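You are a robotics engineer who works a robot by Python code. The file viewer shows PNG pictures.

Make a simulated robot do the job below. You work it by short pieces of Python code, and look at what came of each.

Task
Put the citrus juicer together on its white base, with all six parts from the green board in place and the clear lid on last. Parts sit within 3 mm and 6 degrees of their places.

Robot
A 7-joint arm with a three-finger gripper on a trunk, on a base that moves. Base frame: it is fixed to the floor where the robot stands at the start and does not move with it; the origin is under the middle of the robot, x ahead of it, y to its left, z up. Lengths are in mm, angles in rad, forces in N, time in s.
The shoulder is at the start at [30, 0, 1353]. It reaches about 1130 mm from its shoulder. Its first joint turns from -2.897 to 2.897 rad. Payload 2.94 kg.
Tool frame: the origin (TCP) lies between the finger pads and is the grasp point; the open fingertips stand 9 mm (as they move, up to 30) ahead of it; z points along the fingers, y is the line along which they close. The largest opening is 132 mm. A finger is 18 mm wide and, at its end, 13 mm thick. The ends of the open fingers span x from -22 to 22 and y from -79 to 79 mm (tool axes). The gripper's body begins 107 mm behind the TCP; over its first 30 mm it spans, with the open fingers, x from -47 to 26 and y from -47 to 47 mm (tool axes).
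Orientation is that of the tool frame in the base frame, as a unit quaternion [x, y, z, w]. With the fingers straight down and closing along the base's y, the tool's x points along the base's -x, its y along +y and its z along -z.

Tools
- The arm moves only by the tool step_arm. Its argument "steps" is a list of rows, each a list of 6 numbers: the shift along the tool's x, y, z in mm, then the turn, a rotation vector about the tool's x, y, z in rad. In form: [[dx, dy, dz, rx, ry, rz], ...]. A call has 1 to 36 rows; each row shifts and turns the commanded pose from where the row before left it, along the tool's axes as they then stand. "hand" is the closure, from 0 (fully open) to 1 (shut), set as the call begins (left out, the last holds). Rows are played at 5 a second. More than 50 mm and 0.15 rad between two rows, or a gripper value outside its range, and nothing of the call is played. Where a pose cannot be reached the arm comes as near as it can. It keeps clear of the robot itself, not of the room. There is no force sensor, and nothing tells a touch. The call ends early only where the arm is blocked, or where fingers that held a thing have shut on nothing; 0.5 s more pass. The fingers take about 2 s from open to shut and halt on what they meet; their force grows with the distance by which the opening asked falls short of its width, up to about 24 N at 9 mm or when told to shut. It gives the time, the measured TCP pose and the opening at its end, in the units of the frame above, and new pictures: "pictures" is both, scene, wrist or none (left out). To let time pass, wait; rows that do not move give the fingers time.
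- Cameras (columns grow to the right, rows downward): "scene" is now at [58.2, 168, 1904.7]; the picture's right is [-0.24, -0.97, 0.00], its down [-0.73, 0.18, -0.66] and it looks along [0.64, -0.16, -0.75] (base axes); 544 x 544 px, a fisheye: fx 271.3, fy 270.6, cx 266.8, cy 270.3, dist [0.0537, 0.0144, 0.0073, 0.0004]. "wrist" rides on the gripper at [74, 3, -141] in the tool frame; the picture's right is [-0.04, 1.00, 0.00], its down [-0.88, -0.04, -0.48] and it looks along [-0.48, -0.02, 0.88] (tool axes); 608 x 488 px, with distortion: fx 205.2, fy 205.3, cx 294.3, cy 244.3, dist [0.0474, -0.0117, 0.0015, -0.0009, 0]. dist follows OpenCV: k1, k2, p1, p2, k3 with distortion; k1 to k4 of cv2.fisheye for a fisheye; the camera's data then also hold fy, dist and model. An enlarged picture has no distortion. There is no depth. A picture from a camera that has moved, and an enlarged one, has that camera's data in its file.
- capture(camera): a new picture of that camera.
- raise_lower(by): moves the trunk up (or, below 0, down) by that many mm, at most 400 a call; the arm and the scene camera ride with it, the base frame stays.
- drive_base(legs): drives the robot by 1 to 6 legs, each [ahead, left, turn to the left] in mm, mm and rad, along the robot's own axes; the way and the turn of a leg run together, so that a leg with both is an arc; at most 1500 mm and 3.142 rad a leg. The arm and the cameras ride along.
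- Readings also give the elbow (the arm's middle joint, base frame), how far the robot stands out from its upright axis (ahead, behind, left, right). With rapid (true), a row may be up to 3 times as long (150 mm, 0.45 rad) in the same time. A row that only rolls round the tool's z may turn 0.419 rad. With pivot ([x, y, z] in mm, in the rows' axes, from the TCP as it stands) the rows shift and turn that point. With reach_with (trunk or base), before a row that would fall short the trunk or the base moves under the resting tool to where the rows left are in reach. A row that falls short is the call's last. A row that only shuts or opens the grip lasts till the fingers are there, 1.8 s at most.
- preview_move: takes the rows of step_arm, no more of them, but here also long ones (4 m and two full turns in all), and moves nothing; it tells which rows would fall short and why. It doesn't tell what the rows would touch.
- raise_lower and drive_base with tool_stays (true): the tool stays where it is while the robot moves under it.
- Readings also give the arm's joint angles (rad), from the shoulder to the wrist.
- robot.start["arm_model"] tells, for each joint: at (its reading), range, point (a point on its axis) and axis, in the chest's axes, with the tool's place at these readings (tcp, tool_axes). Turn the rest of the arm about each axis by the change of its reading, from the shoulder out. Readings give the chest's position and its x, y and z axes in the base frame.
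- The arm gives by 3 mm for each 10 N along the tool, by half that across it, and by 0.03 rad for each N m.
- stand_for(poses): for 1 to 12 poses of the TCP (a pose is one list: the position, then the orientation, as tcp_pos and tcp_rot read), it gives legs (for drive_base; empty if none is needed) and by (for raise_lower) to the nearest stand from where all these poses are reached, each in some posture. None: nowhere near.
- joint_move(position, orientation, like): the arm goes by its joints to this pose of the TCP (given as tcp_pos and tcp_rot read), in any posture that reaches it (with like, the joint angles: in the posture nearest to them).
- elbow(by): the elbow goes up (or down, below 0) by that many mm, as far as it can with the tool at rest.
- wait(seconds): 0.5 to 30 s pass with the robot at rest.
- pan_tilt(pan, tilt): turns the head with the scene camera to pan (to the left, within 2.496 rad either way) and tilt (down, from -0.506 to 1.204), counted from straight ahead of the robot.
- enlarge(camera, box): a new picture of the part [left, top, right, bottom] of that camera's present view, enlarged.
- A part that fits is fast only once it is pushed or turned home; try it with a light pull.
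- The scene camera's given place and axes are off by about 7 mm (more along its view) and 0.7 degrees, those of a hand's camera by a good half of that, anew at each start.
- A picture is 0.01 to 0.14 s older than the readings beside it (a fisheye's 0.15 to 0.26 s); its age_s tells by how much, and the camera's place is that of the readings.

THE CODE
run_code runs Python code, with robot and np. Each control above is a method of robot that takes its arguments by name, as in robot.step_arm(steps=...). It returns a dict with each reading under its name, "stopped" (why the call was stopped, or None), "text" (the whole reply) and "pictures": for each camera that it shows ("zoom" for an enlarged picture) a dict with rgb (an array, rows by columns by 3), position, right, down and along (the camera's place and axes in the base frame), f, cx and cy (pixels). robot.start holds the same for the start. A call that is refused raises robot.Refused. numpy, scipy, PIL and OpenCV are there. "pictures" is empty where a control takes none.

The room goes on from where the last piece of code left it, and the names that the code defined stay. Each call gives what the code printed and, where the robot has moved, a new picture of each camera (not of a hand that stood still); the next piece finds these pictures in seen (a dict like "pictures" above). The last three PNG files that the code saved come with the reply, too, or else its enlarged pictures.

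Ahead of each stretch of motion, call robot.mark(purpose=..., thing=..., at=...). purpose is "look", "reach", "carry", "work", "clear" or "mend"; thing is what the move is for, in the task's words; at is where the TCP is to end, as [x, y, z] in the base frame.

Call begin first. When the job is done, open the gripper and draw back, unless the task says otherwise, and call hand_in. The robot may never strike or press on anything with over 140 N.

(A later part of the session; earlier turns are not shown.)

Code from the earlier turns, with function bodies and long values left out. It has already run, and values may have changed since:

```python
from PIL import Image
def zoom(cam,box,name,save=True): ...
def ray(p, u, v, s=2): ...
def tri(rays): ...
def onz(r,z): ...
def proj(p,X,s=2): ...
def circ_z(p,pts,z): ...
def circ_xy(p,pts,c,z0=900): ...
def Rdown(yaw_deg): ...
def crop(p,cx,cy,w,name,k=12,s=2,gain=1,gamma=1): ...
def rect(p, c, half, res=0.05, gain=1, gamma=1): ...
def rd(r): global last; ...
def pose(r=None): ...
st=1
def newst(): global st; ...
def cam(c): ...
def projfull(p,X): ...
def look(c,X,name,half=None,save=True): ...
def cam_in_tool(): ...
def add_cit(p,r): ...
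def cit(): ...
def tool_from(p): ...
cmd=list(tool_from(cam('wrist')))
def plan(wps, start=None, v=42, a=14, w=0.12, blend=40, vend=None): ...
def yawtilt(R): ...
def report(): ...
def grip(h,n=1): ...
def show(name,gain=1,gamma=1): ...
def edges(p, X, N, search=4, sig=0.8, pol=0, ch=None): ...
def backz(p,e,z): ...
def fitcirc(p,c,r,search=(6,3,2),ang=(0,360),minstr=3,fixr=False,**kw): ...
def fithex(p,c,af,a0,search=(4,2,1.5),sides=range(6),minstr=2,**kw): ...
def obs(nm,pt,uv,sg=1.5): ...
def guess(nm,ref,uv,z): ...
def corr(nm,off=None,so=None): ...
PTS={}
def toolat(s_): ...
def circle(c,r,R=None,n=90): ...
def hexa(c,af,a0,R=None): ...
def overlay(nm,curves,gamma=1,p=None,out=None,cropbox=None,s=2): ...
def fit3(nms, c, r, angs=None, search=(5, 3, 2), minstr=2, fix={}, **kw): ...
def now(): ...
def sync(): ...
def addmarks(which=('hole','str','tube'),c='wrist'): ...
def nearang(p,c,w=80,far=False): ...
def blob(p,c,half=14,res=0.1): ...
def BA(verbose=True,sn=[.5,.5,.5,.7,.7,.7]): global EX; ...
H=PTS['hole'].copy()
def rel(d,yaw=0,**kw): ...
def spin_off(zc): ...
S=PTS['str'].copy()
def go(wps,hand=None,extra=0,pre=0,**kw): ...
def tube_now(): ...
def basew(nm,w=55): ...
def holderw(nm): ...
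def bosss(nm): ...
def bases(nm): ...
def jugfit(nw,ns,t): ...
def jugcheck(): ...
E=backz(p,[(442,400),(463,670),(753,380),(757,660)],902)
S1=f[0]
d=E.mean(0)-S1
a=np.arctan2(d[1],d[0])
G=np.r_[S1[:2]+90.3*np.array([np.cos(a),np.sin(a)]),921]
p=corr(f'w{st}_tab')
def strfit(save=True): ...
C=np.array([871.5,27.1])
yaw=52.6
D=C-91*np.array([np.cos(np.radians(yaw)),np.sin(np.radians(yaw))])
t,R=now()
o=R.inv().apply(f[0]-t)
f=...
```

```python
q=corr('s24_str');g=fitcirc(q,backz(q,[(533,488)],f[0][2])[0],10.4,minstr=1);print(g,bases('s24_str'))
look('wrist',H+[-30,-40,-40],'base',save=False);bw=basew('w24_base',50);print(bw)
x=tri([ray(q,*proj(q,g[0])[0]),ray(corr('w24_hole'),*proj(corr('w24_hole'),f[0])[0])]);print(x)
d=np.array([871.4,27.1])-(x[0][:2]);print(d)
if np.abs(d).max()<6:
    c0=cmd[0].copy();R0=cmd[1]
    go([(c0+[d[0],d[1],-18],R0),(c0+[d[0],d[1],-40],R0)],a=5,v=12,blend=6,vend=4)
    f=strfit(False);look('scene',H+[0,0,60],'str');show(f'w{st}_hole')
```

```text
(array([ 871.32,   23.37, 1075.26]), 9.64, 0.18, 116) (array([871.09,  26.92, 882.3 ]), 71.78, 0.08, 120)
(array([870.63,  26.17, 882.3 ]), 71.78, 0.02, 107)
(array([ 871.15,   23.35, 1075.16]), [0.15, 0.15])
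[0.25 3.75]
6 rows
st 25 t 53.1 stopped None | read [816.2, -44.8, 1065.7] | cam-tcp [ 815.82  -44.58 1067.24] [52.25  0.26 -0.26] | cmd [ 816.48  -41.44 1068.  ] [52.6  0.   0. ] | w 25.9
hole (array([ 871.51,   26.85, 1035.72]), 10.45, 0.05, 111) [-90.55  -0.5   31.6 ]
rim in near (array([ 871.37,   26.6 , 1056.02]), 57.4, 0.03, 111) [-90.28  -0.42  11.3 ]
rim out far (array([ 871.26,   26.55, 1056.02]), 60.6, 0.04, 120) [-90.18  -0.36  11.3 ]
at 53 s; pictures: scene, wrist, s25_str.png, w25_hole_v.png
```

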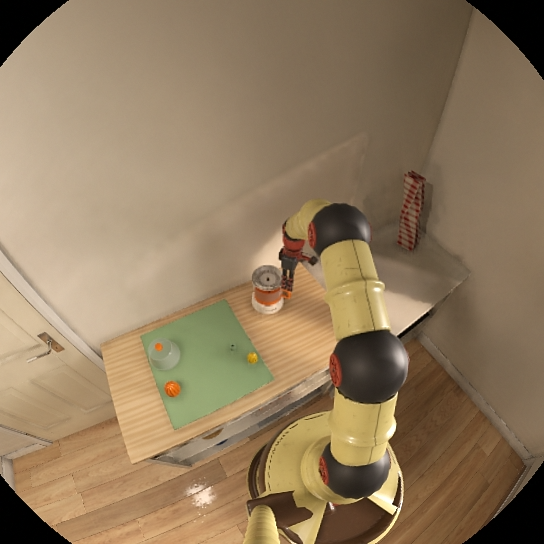

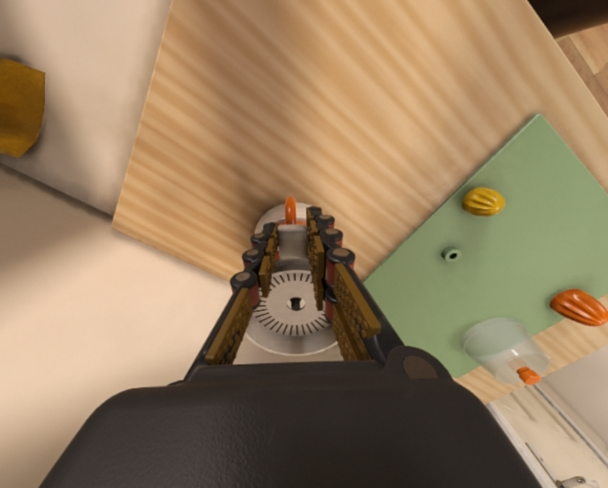

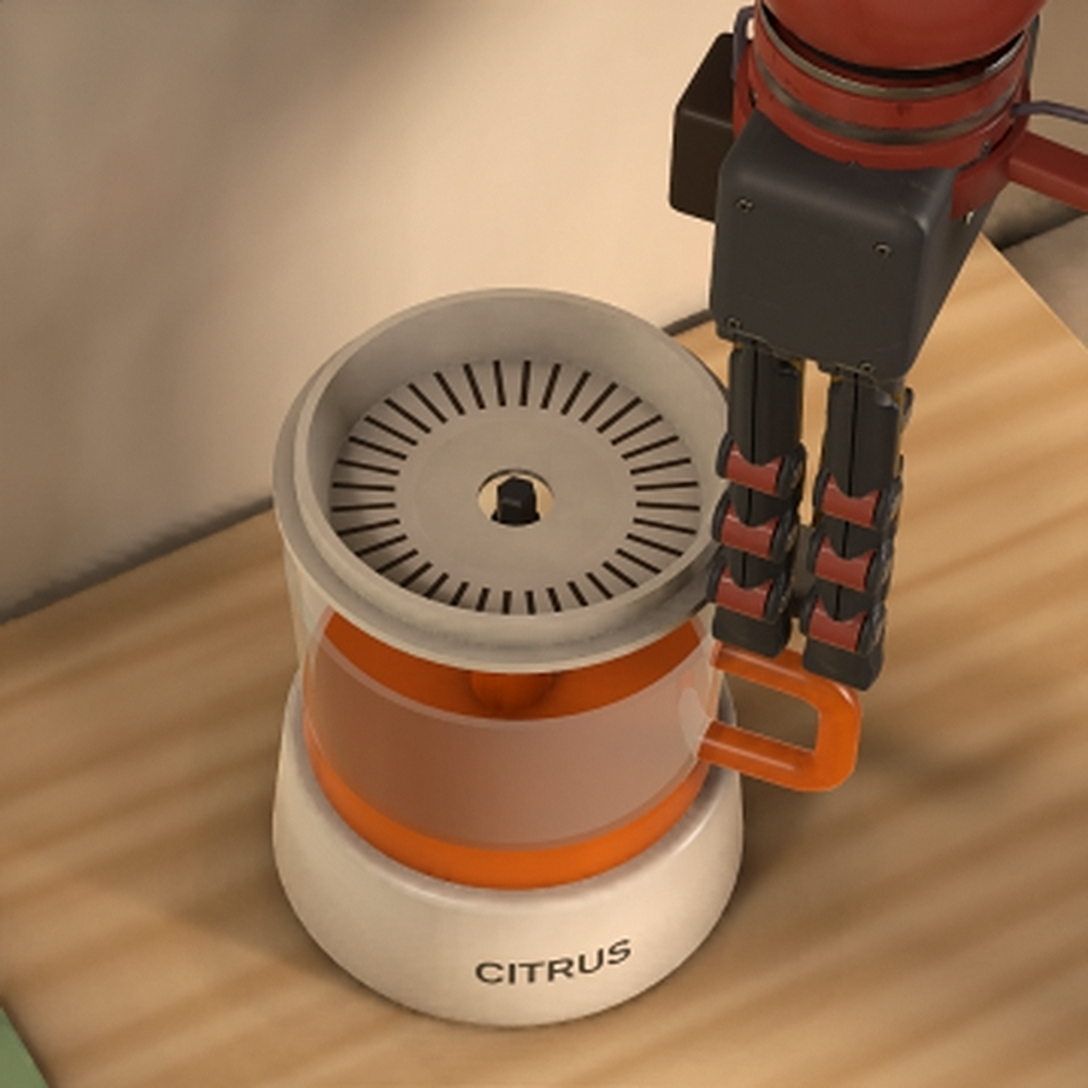

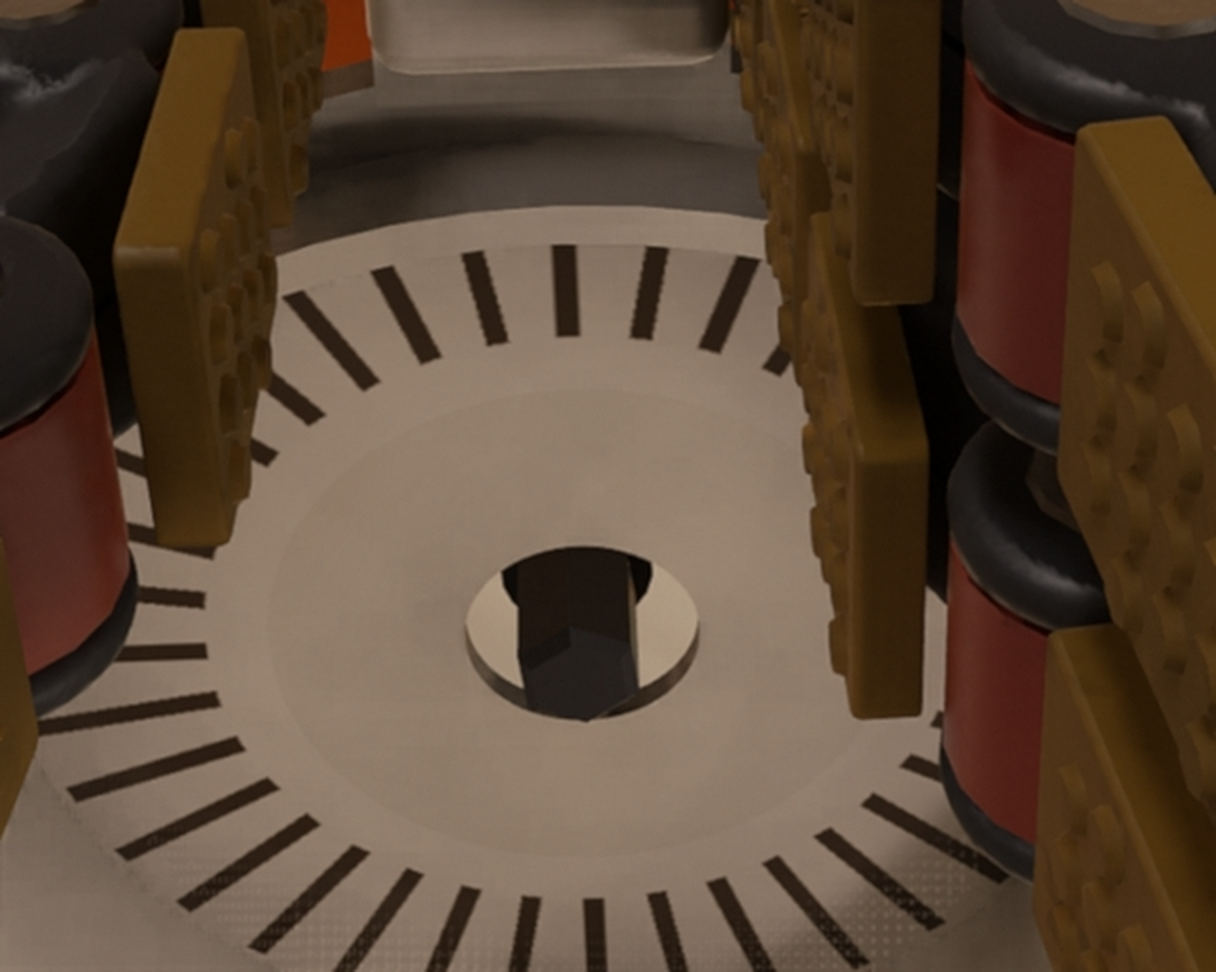

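```python
q=corr('s25_str');p=corr('w25_hole')
top=tri([ray(p,582,681),ray(q,517,490)]);ho=tri([ray(p,*proj(p,f[0])[0]),ray(q,515,497.5)]);print(top,ho,ho[0]-top[0])
print(bases('s25_str'),fitcirc(q,[871.4,27,1043.8],67.6,ang=(nearang(q,H,60)[0]-20,nearang(q,H,45)[1]),minstr=1,search=(4,2)))
look('wrist',[606,154,905],'yc',save=False);look('wrist',[540,480,910],'oc',save=False);look('wrist',[698,505,915],'lid',half=55,save=False)
rel([0.1,0.1,-27.5],a=4,v=8,vend=1.5)
f=strfit(False);look('scene',H+[0,0,60],'str');show(f'w{st}_hole')
q=corr(f's{st}_str');print(bases(f's{st}_str'),fitcirc(q,[871.4,27,1017.3],67.6,ang=(nearang(q,H,60)[0]-20,nearang(q,H,45)[1]),minstr=1,search=(4,2)))
```

```text
(array([ 871.38,   26.8 , 1041.01]), [0.3, 0.3]) (array([ 871.87,   26.9 , 1036.1 ]), [0.49, 0.49]) [ 0.49  0.1  -4.91]
(array([871.64,  26.88, 882.3 ]), 71.78, 0.1, 120) (array([ 872.3 ,   26.98, 1043.8 ]), 67.11, 0.04, 115)
7 rows
st 26 t 54.9 stopped None | read [817.2, -44.4, 1040.3] | cam-tcp [ 814.66  -45.35 1038.94] [52.29  0.18 -0.25] | cmd [ 816.58  -41.34 1040.5 ] [52.6  0.   0. ] | w 25.9
hole (array([ 870.21,   26.03, 1007.49]), 10.42, 0.01, 120) [-90.39  -0.45  31.6 ]
rim in near (array([ 870.08,   25.73, 1027.79]), 57.4, 0.03, 109) [-90.11  -0.43  11.3 ]
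rim out far (array([ 870.05,   25.74, 1027.79]), 60.6, 0.0, 120) [-90.1  -0.4  11.3]
(array([871.59,  26.91, 882.3 ]), 71.78, 0.1, 120) (array([ 871.15,   26.68, 1017.3 ]), 66.98, 0.05, 120)
at 55 s; pictures: scene, wrist, s26_str.png, w26_hole_v.png
```

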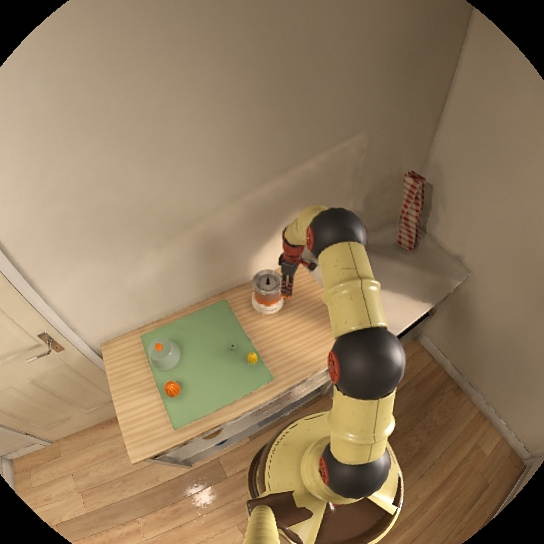

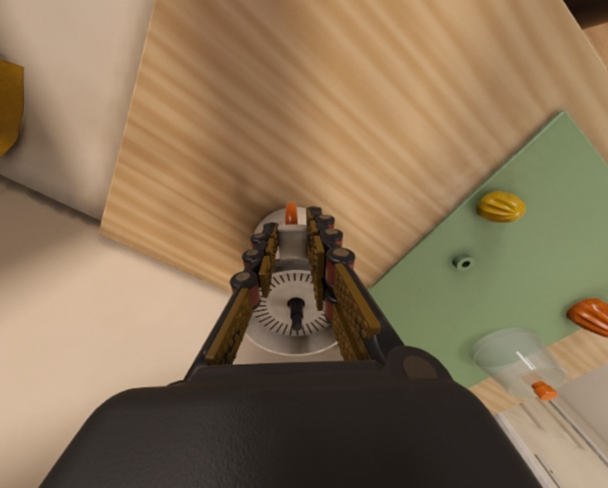

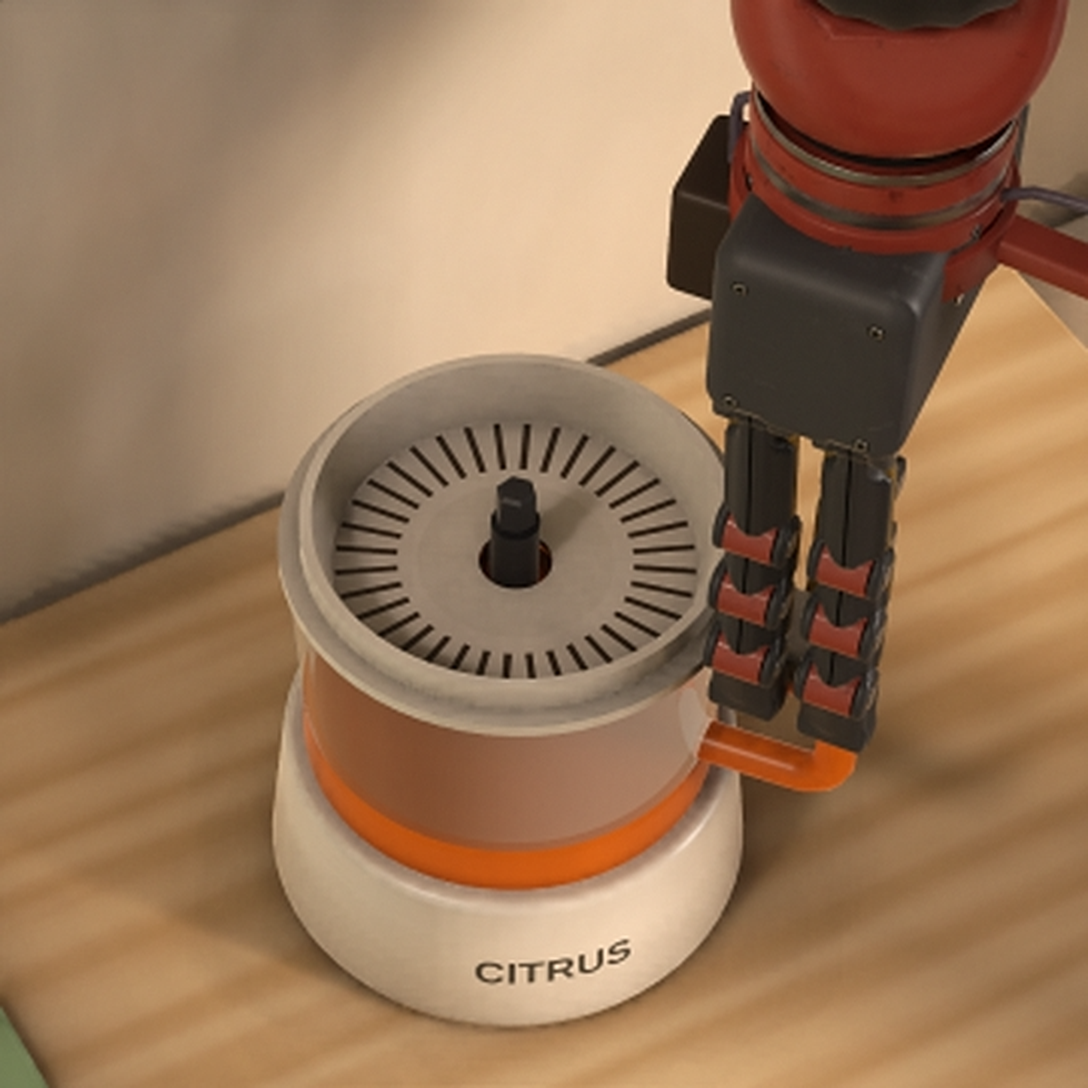

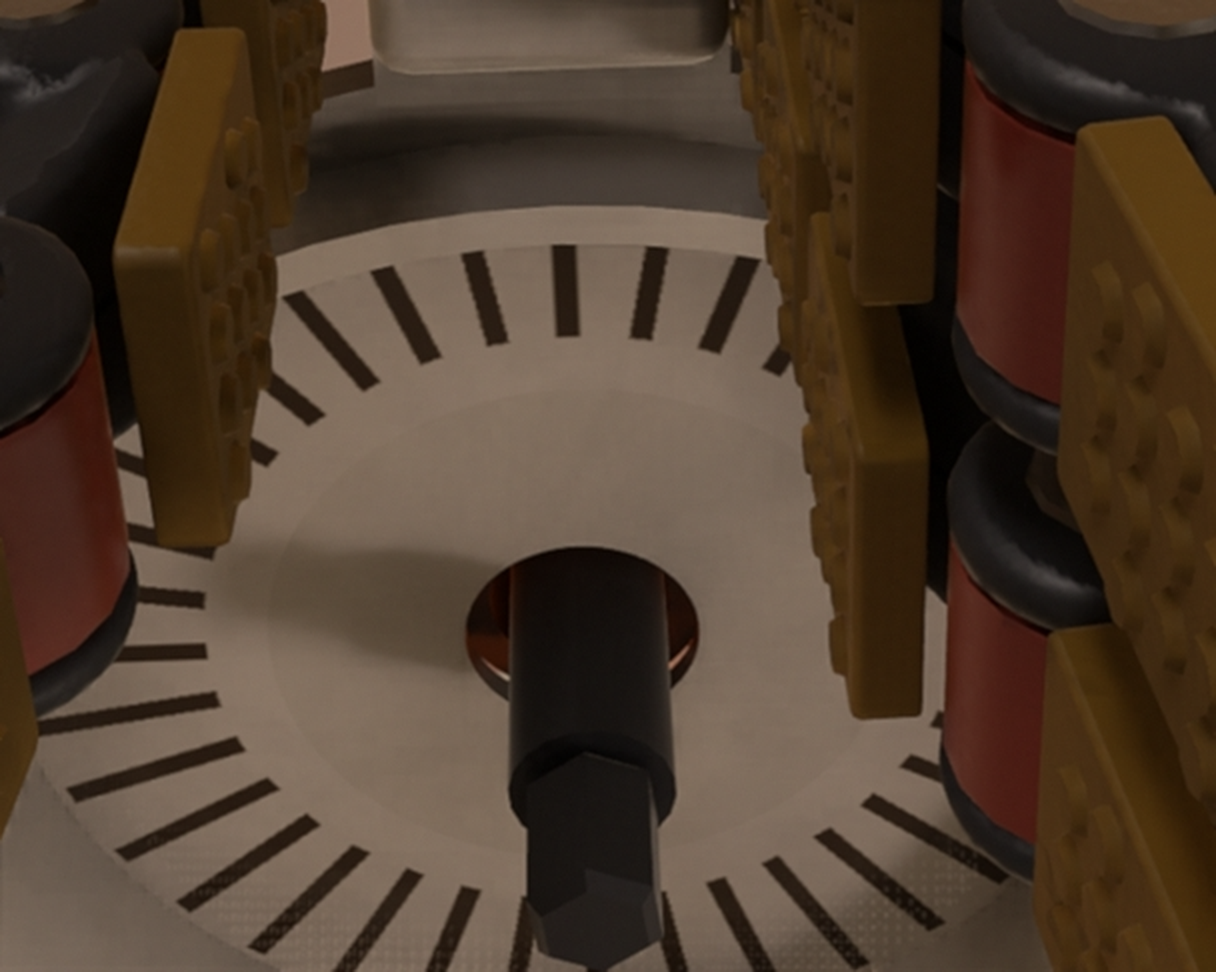

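```python
robot.mark(purpose='clear',thing='strainer',at=[816,-45,1085])
rel([0,0,-0.8],hand=0.56,extra=4)
if last['gripper_width']>40:
    rel([-3,-4,48],a=12,v=30)
look('scene',H+[0,0,60],'str');look('wrist',[871,27,1020],'str',half=66)
q=corr(f's{st}_str');print(bases(f's{st}_str'),fitcirc(q,[871.4,27,1017.3],67,ang=nearang(q,H,70),minstr=1,search=(4,2)))
Y=PTS['yc'].copy()
print('bottom',fit3(['w2_yc','w3_yc','w20_yc','w25_yc','s2_str','w_sp'],[Y[0],Y[1],886.3],20,['near']*6,search=(8,4,2)))
show('w20_yc')
```

```text
5 rows
st 27 t 57.0 stopped None | read [814.3, -45.5, 1038.7] | cam-tcp [ 815.57  -43.97 1038.61] [52.18  0.05 -0.3 ] | cmd [ 816.58  -41.34 1039.7 ] [52.6  0.   0. ] | w 58.1
4 rows
st 28 t 58.3 stopped None | read [813.4, -48.7, 1086.8] | cam-tcp [ 812.42  -49.08 1084.99] [52.26  0.22 -0.35] | cmd [ 813.58  -45.34 1087.7 ] [52.6  0.   0. ] | w 58.1
(array([871.95,  26.87, 882.3 ]), 71.78, 0.12, 120) (array([ 871.05,   27.25, 1017.3 ]), 66.91, 0.05, 113)
bottom (array([606.65, 154.19, 886.11,  20.03]), 0.07, [100, 99, 25, 100, 100, 100])
at 58 s; pictures: scene, wrist, s28_str.png, w28_str.png, w20_yc_v.png
```

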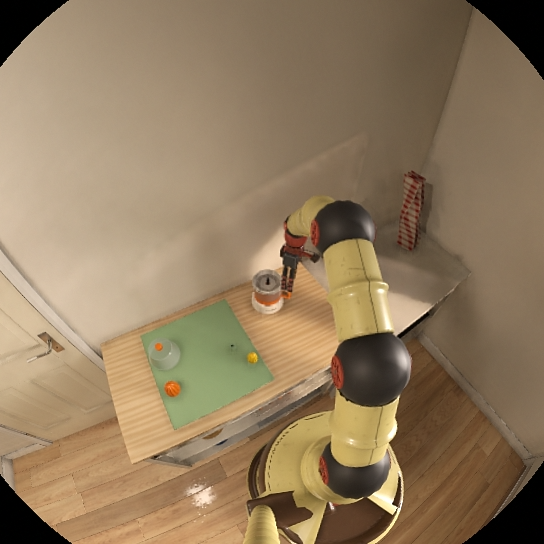

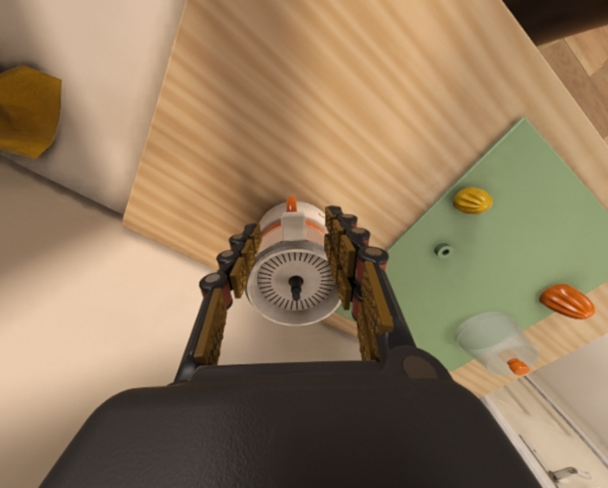

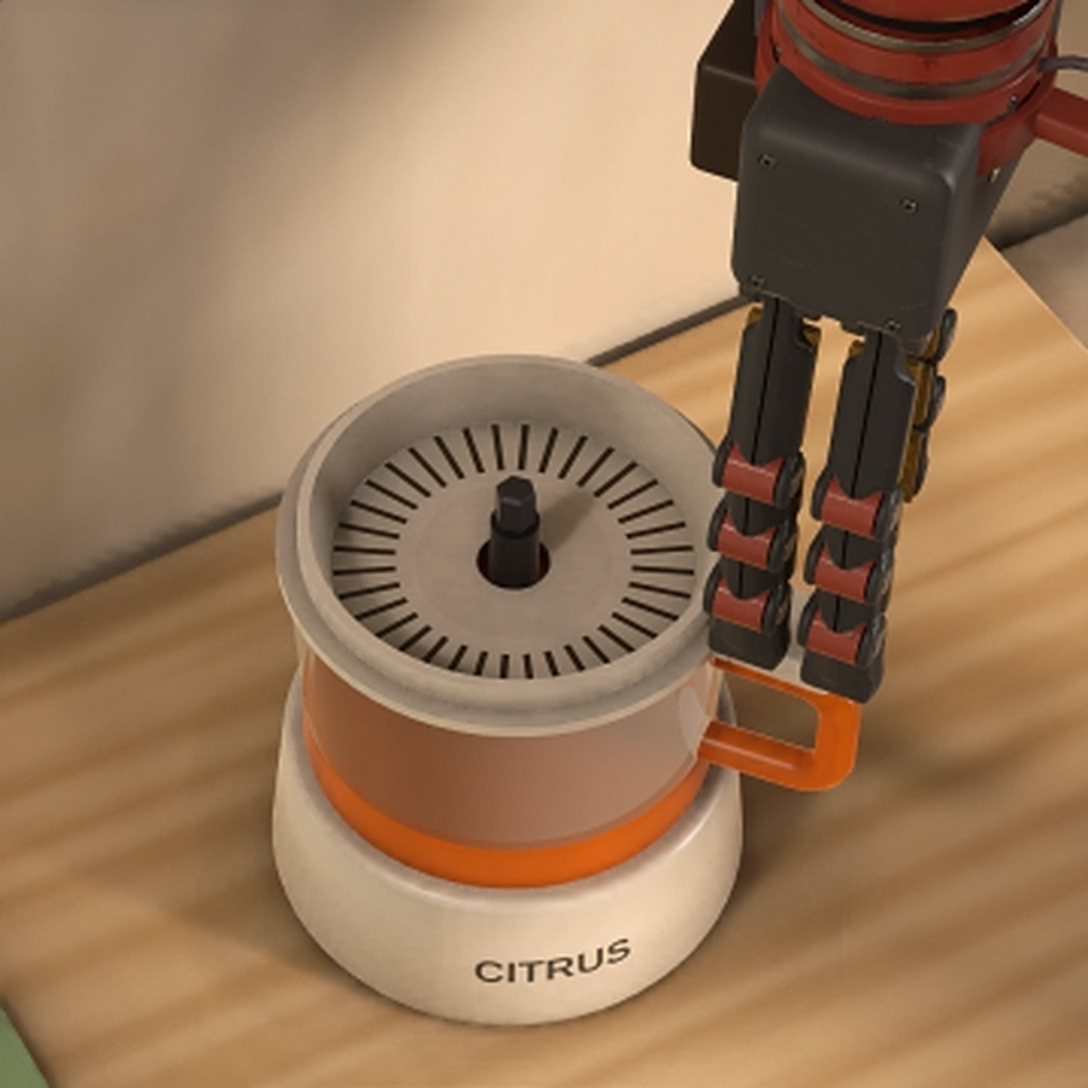

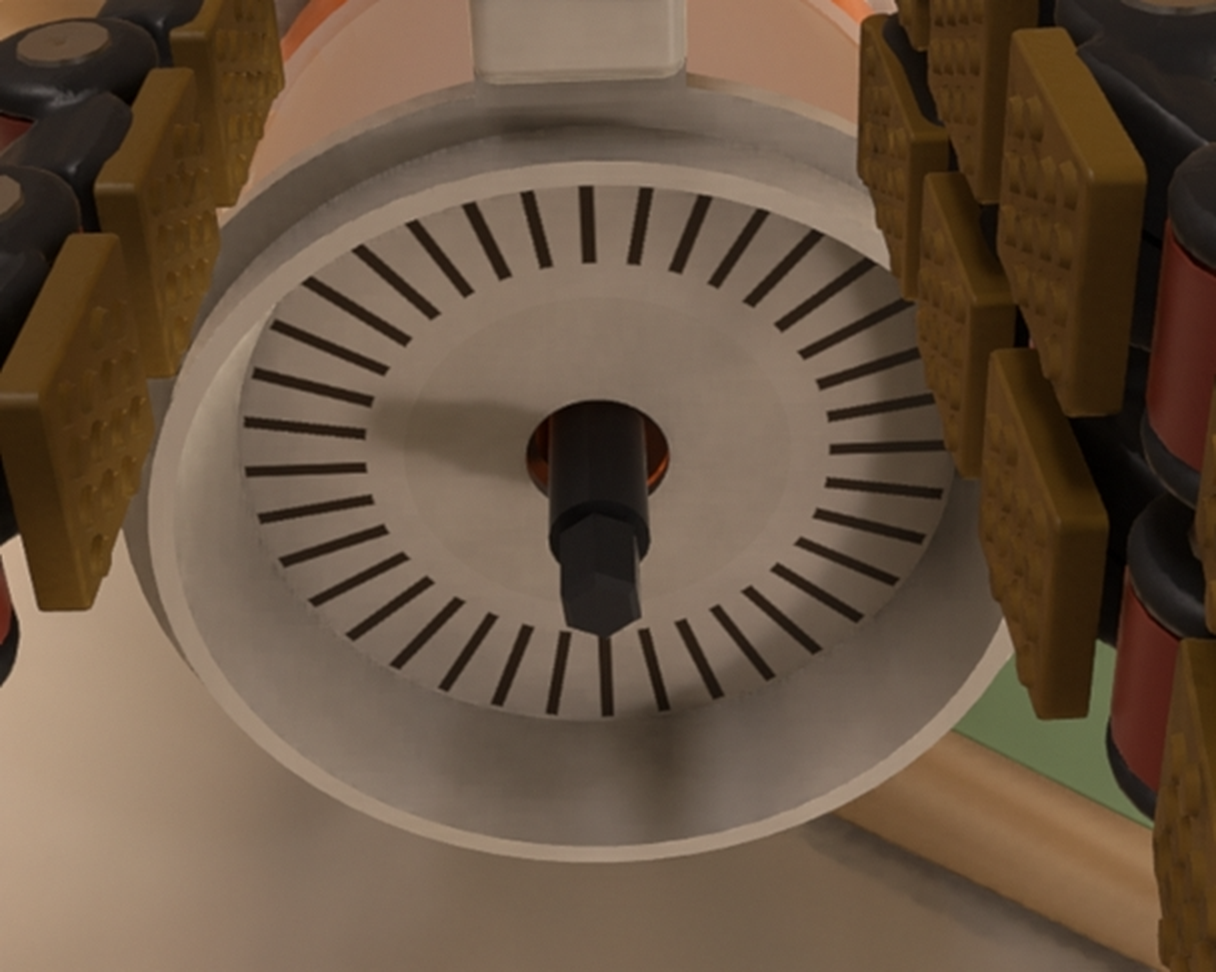

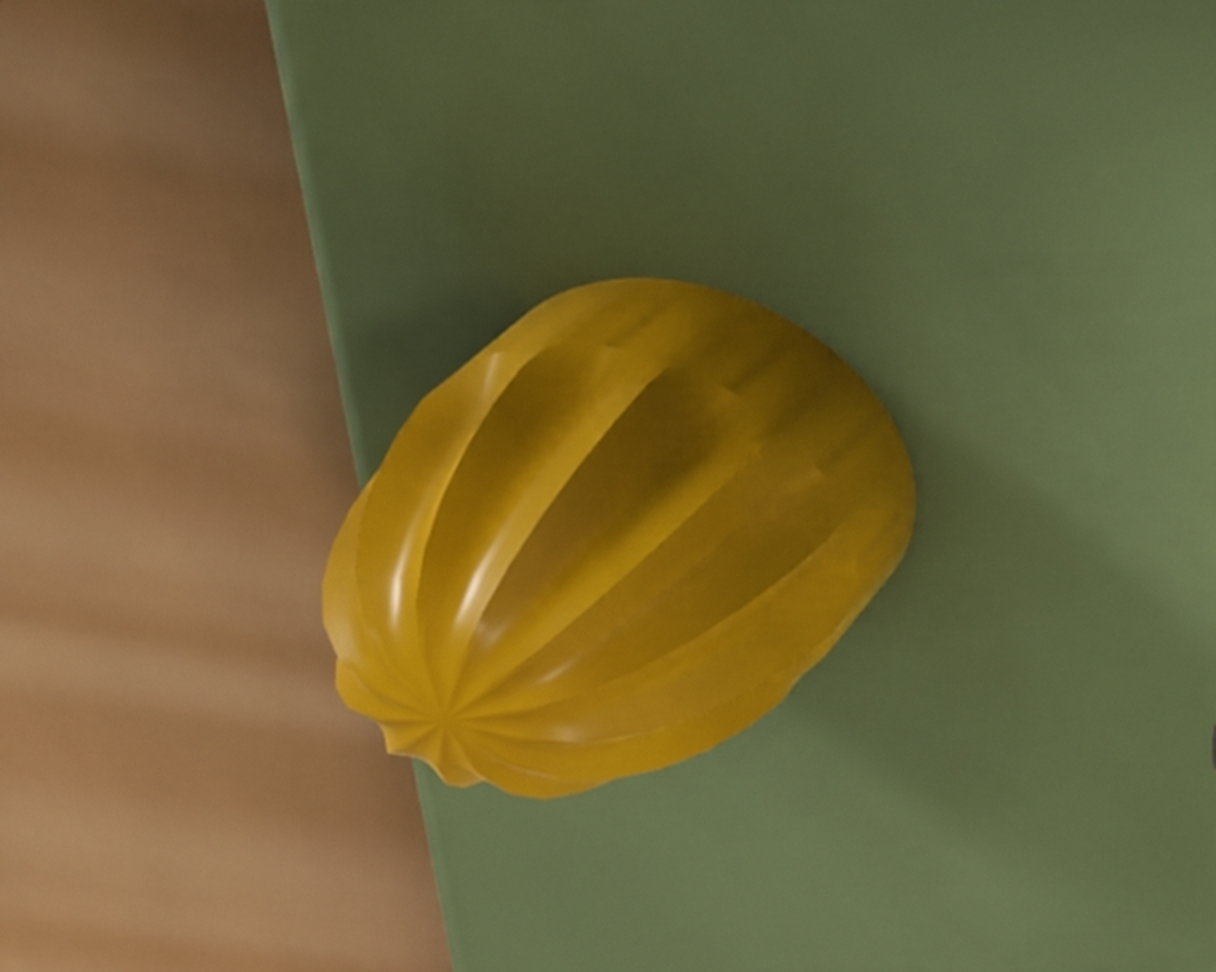

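```python
Y=np.array([606.65,154.2,886.1])
def az(V,c): return np.degrees(np.arctan2(V[:,1]-c[1],V[:,0]-c[0]))
p=corr('w2_yc');V=backz(p,[(603,503),(580,623),(499,697),(575,376),(492,268)],896);print(az(V,Y)%30,np.linalg.norm(V[:,:2]-Y[:2],axis=1))
p=corr('w20_yc');c=fitcirc(p,Y,20,ang=nearang(p,Y),fixr=True,search=(16,5,2));print(c);V=backz(p,[(540,349),(660,374),(762,440),(848,520)],896);print(az(V,c[0])%30,np.linalg.norm(V[:,:2]-c[0][:2],axis=1))
show('w19_sp',gamma=0.5)
Image.fromarray(np.hstack([rect(corr('w19_sp'),[871.3,27.3,1040],9,res=0.03,gamma=0.5),rect(corr('w9_sp'),[870.6,27,1040],9,res=0.03,gamma=0.5)])).save('hex.png')
for nm in ['w19_sp','w9_sp']:
    print(nm,fithex(corr(nm),[871,27.2,1040],10,-2,sides=[0,1,4,5],search=(6,3,2),minstr=1))
```

```text
[ 1.03 29.04 27.34  2.83  4.89] [18.8  19.59 19.71 19.06 19.72]
(array([605.21, 155.33, 886.1 ]), 20.0, 0.01, 120)
[ 9.46  5.83 29.62 26.18] [18.54 16.63 15.77 18.88]
w19_sp (array([ 871.32,   27.72, 1040.  ]), 10.01, -1.88, 0.009)
w9_sp (array([ 870.7 ,   26.87, 1040.  ]), 9.97, -2.02, 0.008)
at 58 s; pictures: w19_sp_v.png, hex.png
```

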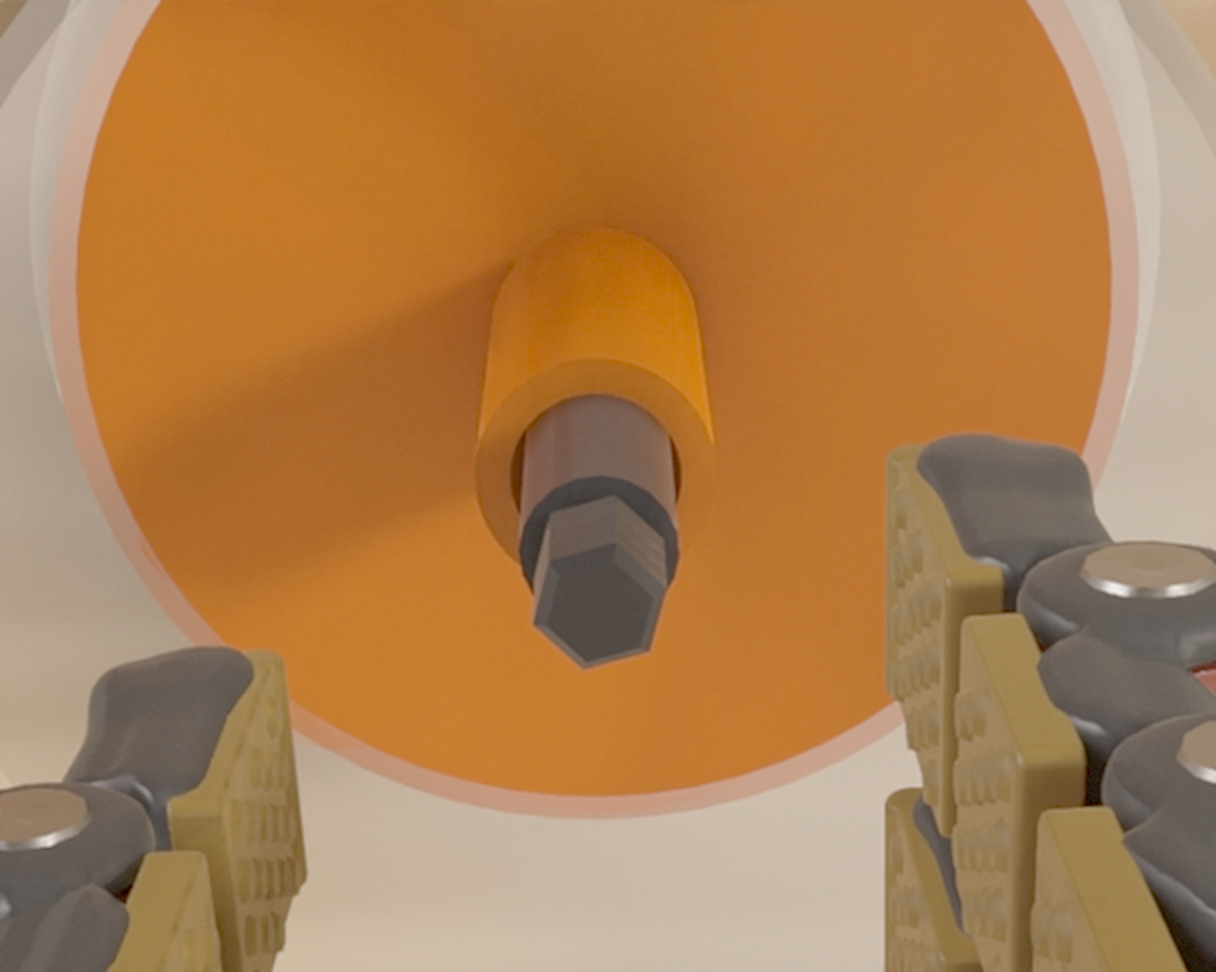

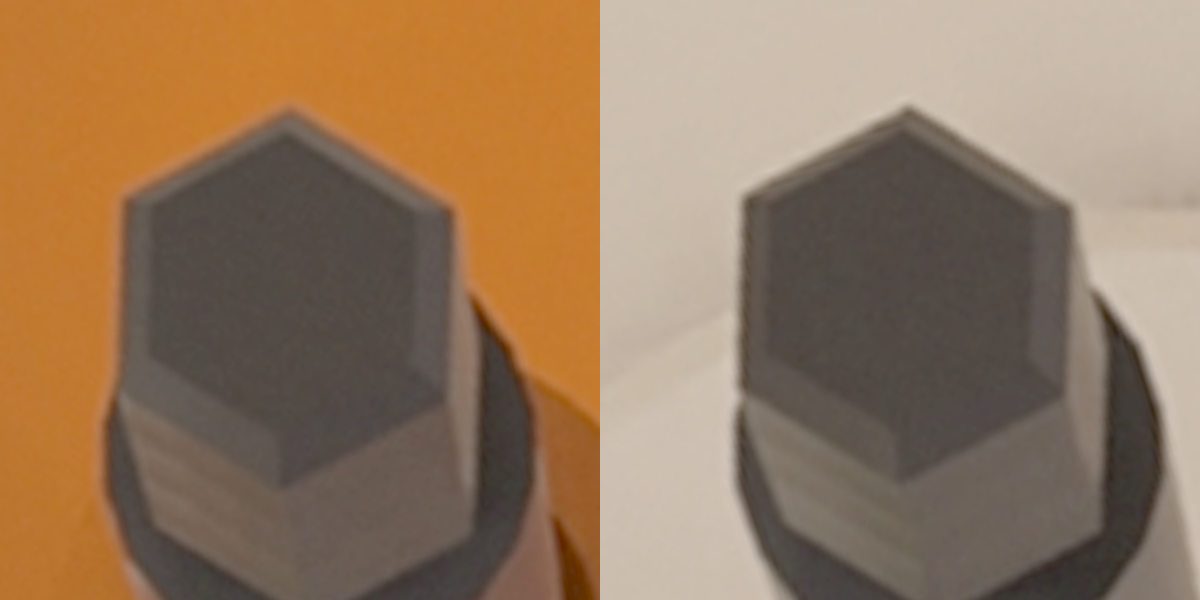

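```python
robot.mark(purpose='reach',thing='small cone',at=[606.6,154.2,918.4])
sync()
go([([660,100,1075],Rdown(25)),([Y[0],Y[1],1015],Rdown(20)),([Y[0],Y[1],970],Rdown(20))],blend=35,a=12,v=38,vend=7)
t,R=now();look('wrist',Y+[0,0,20],'yc')
p=corr(f'w{st}_yc');c=fitcirc(p,Y,20,ang=nearang(p,Y),fixr=True,search=(16,5,2));print(c,R.inv().apply(c[0]-t))
```

```text
14 rows
st 29 t 61.7 stopped None | read [606.6, 155.6, 970.1] | cam-tcp [606.79 154.09 970.56] [20.1  -0.09  0.37] | cmd [606.65 154.2  970.  ] [20.  0.  0.] | w 58.1
(array([605.65, 154.06, 886.1 ]), 20.0, 0.01, 120) [ 1.02  0.91 84.46]
at 62 s; pictures: scene, wrist, w29_yc.png
```

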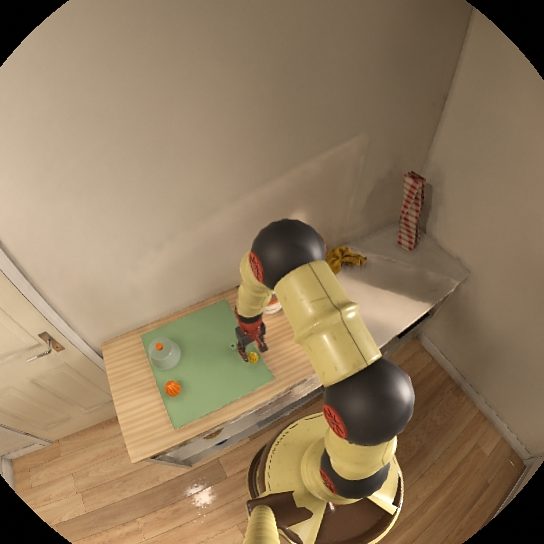

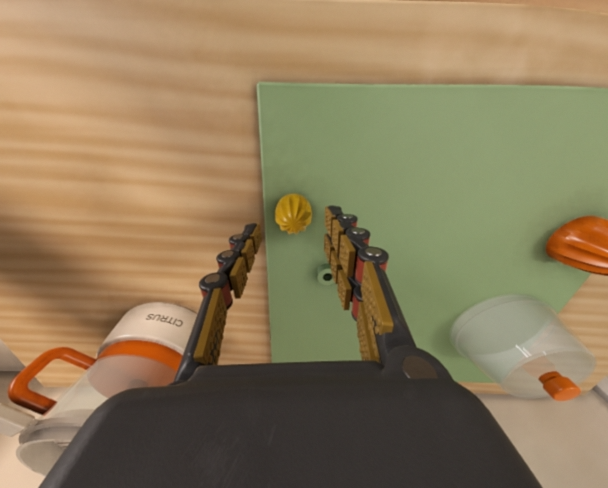

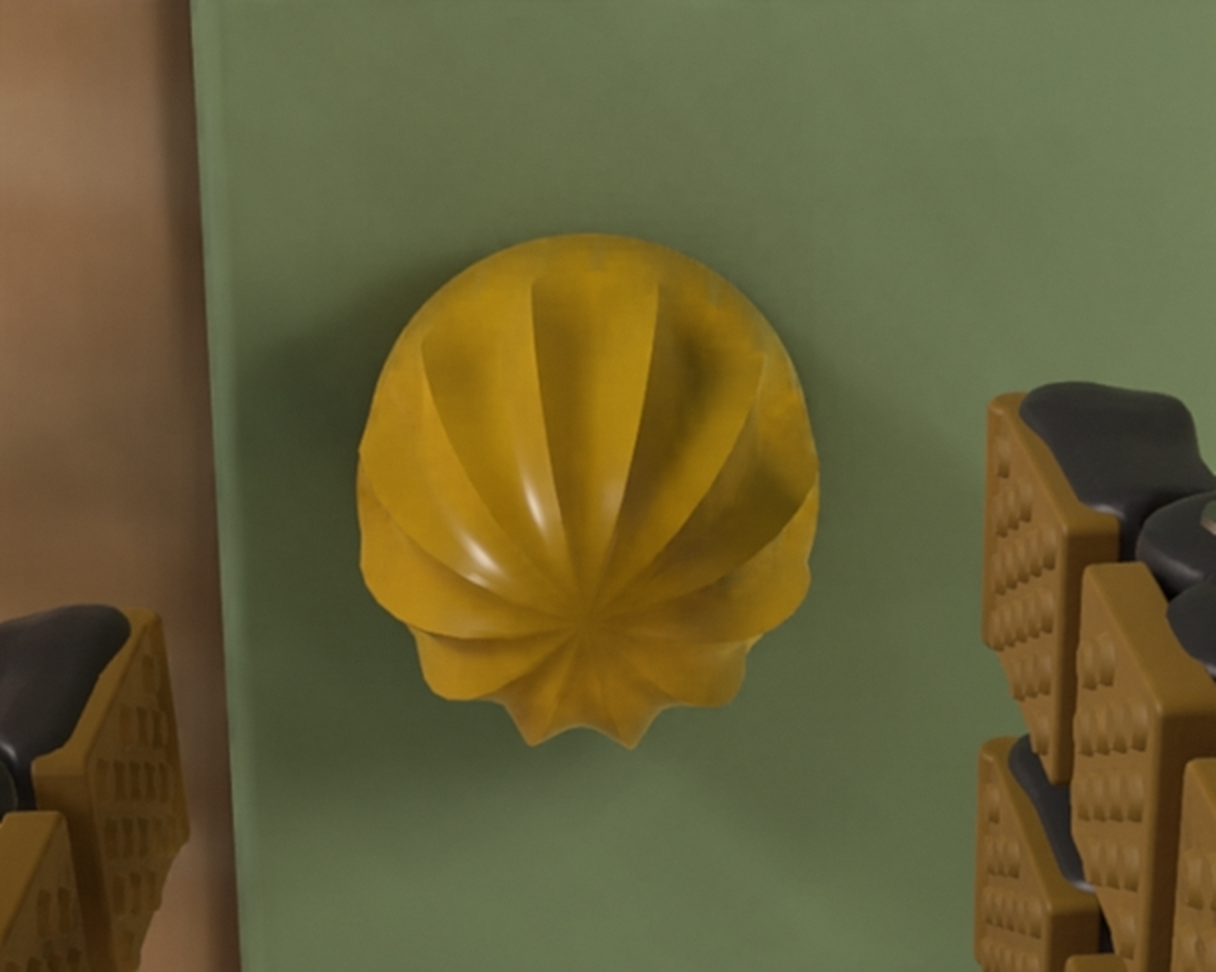

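```python
look('wrist',[871,27,980],'side',half=95)
def oncyl(p,uv,c,r):
    out=[]
    for q in uv:
        o,d=ray(p,*q);oc=o[:2]-c[:2];A=d[:2]@d[:2];B=oc@d[:2];s=(-B-np.sqrt(max(B*B-A*(oc@oc-r*r),0)))/A;out.append(o+s*d)
    return np.array(out)
V=oncyl(p,[(421,347),(530,287),(659,287),(763,358)],c[0],20);print(az(V,c[0])%30,V[:,2])
sync()
go([([c[0][0],c[0][1],950],Rdown(20)),([c[0][0],c[0][1],918.4],Rdown(20))],a=7,v=18,blend=8,vend=5)
t,R=now();look('wrist',t+R.apply([0,0,12]),'yc')
p=corr(f'w{st}_yc');c=fitcirc(p,Y,20,ang=nearang(p,Y,70),fixr=False,search=(20,5,2));print(c,R.inv().apply(c[0]-t))
```

```text
[0.66 0.9  0.18 0.64] [901.9  901.32 899.94 901.8 ]
6 rows
st 30 t 63.2 stopped None | read [605.8, 153.6, 919.4] | cam-tcp [605.29 154.62 919.05] [20.21 -0.09 -0.06] | cmd [605.65 154.06 918.4 ] [20.  0.  0.] | w 58.1
(array([605.8 , 155.03, 886.1 ]), 20.08, 0.01, 120) [-0.56  0.2  32.96]
at 63 s; pictures: scene, wrist, w29_side.png, w30_yc.png
```

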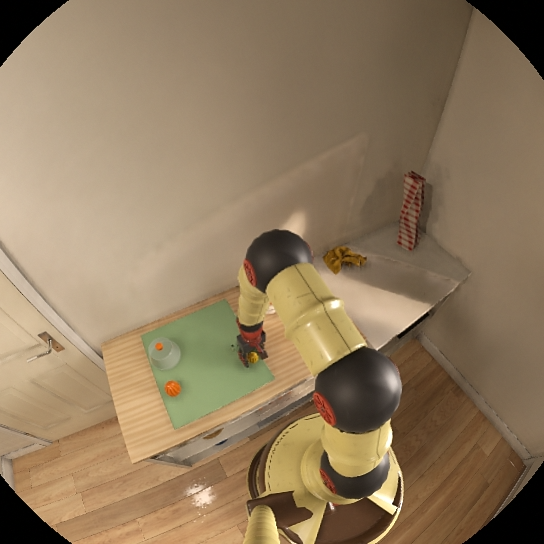

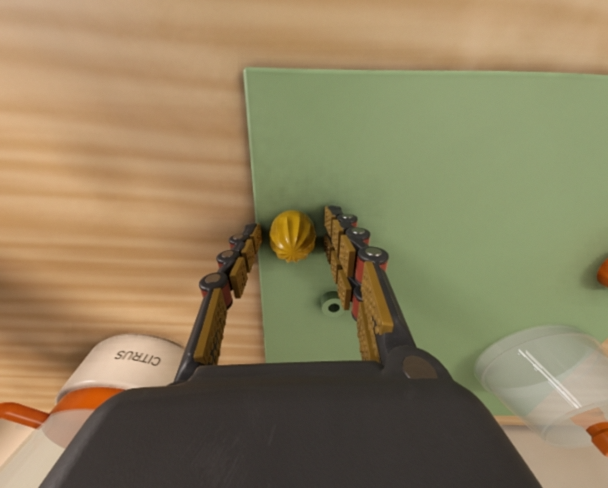

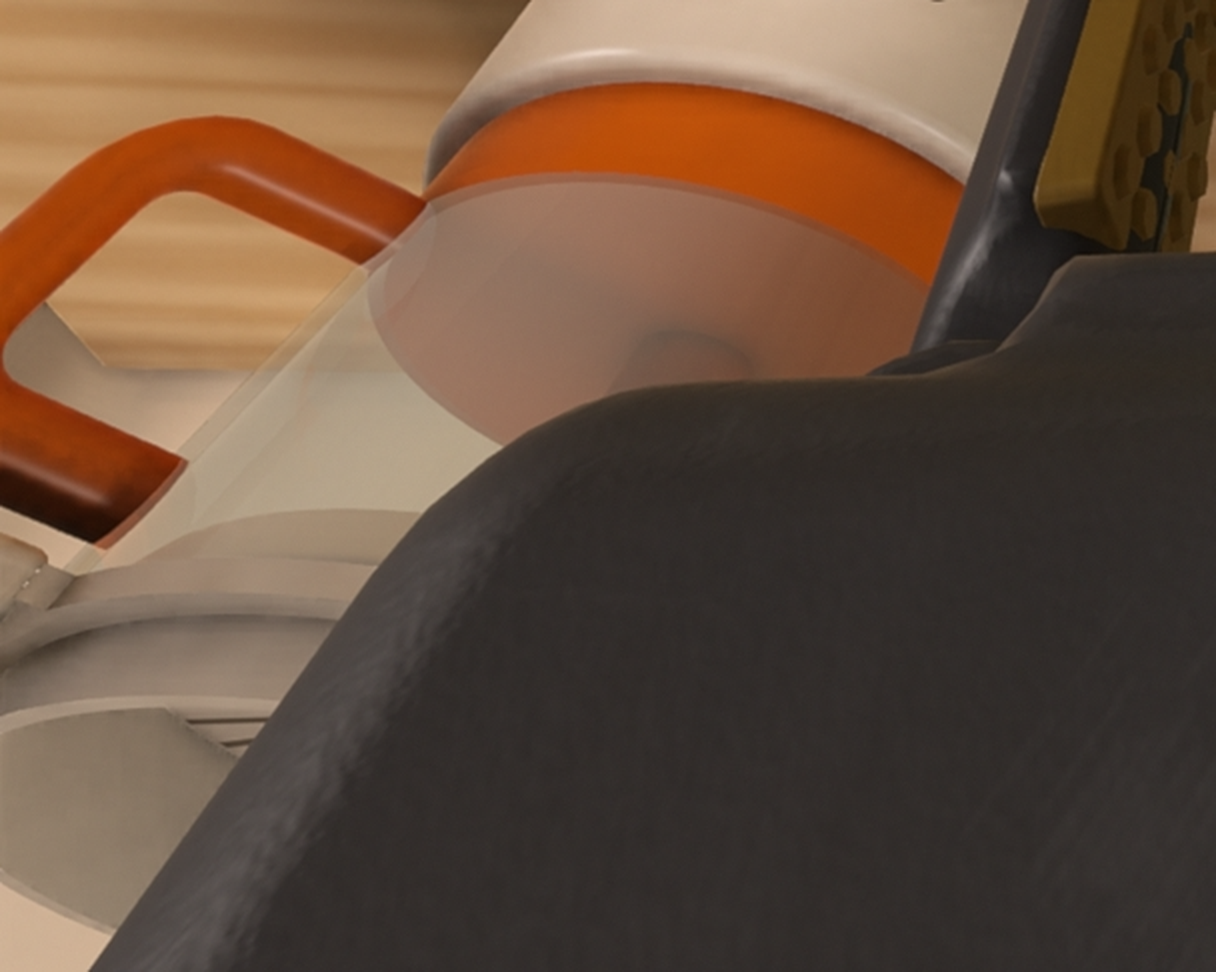

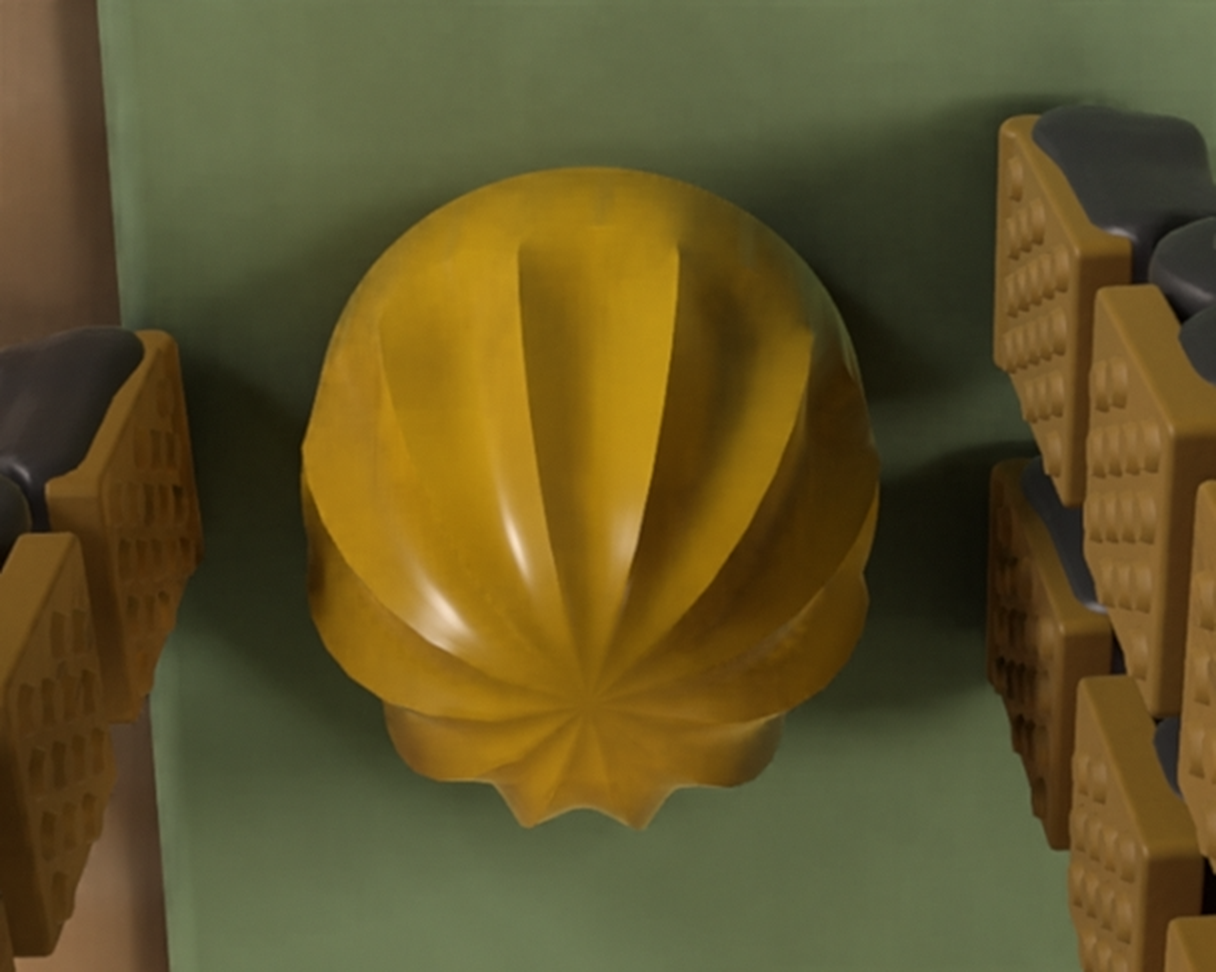

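```python
grip(1.0)
def ycfit(save=True):
    t,R=now();look('wrist',t+R.apply([0,0,12]),'yc',save=save)
    p=corr(f'w{st}_yc');c0=t+R.apply([0,0,32.6]);c=fitcirc(p,c0,20,ang=nearang(p,c0,62),fixr=True,search=(16,5,2));o=R.inv().apply(c[0]-t);print('cone',c,o);return c,o
c,o=ycfit()
if 36<last['gripper_width']<42 and np.abs(o[:2]).max()<2:
    robot.mark(purpose='carry',thing='small cone',at=[871,27,1044])
    sync()
    go([([cmd[0][0],cmd[0][1],1010],Rdown(20)),([750,85,1118],Rdown(18.5)),([871,26.8,1102],Rdown(17.6))],blend=60,a=10,v=36,vend=6)
    c,o=ycfit();look('wrist',[860,24,1020],'str',half=66);look('scene',H+[0,0,90],'yc')
```

```text
st 31 t 64.1 stopped None | read [606.3, 153.6, 919.6] | cam-tcp [604.98 153.77 918.83] [20.22  0.13  0.13] | cmd [605.65 154.06 918.4 ] [20.  0.  0.] | w 39.0
cone (array([604.6 , 154.12, 886.23]), 20.0, 0.01, 120) [ 0.14  0.5  32.6 ]
16 rows
st 32 t 67.7 stopped None | read [871.9, 25.5, 1100.8] | cam-tcp [ 871.76   25.99 1100.62] [17.45 -0.02 -0.14] | cmd [ 871.    26.8 1102. ] [17.6  0.   0. ] | w 39.0
cone (array([ 871.46,   26.46, 1068.02]), 20.0, 0.03, 120) [ 0.18  0.47 32.6 ]
at 68 s; pictures: scene, wrist, w32_yc.png, w32_str.png, s32_yc.png
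```

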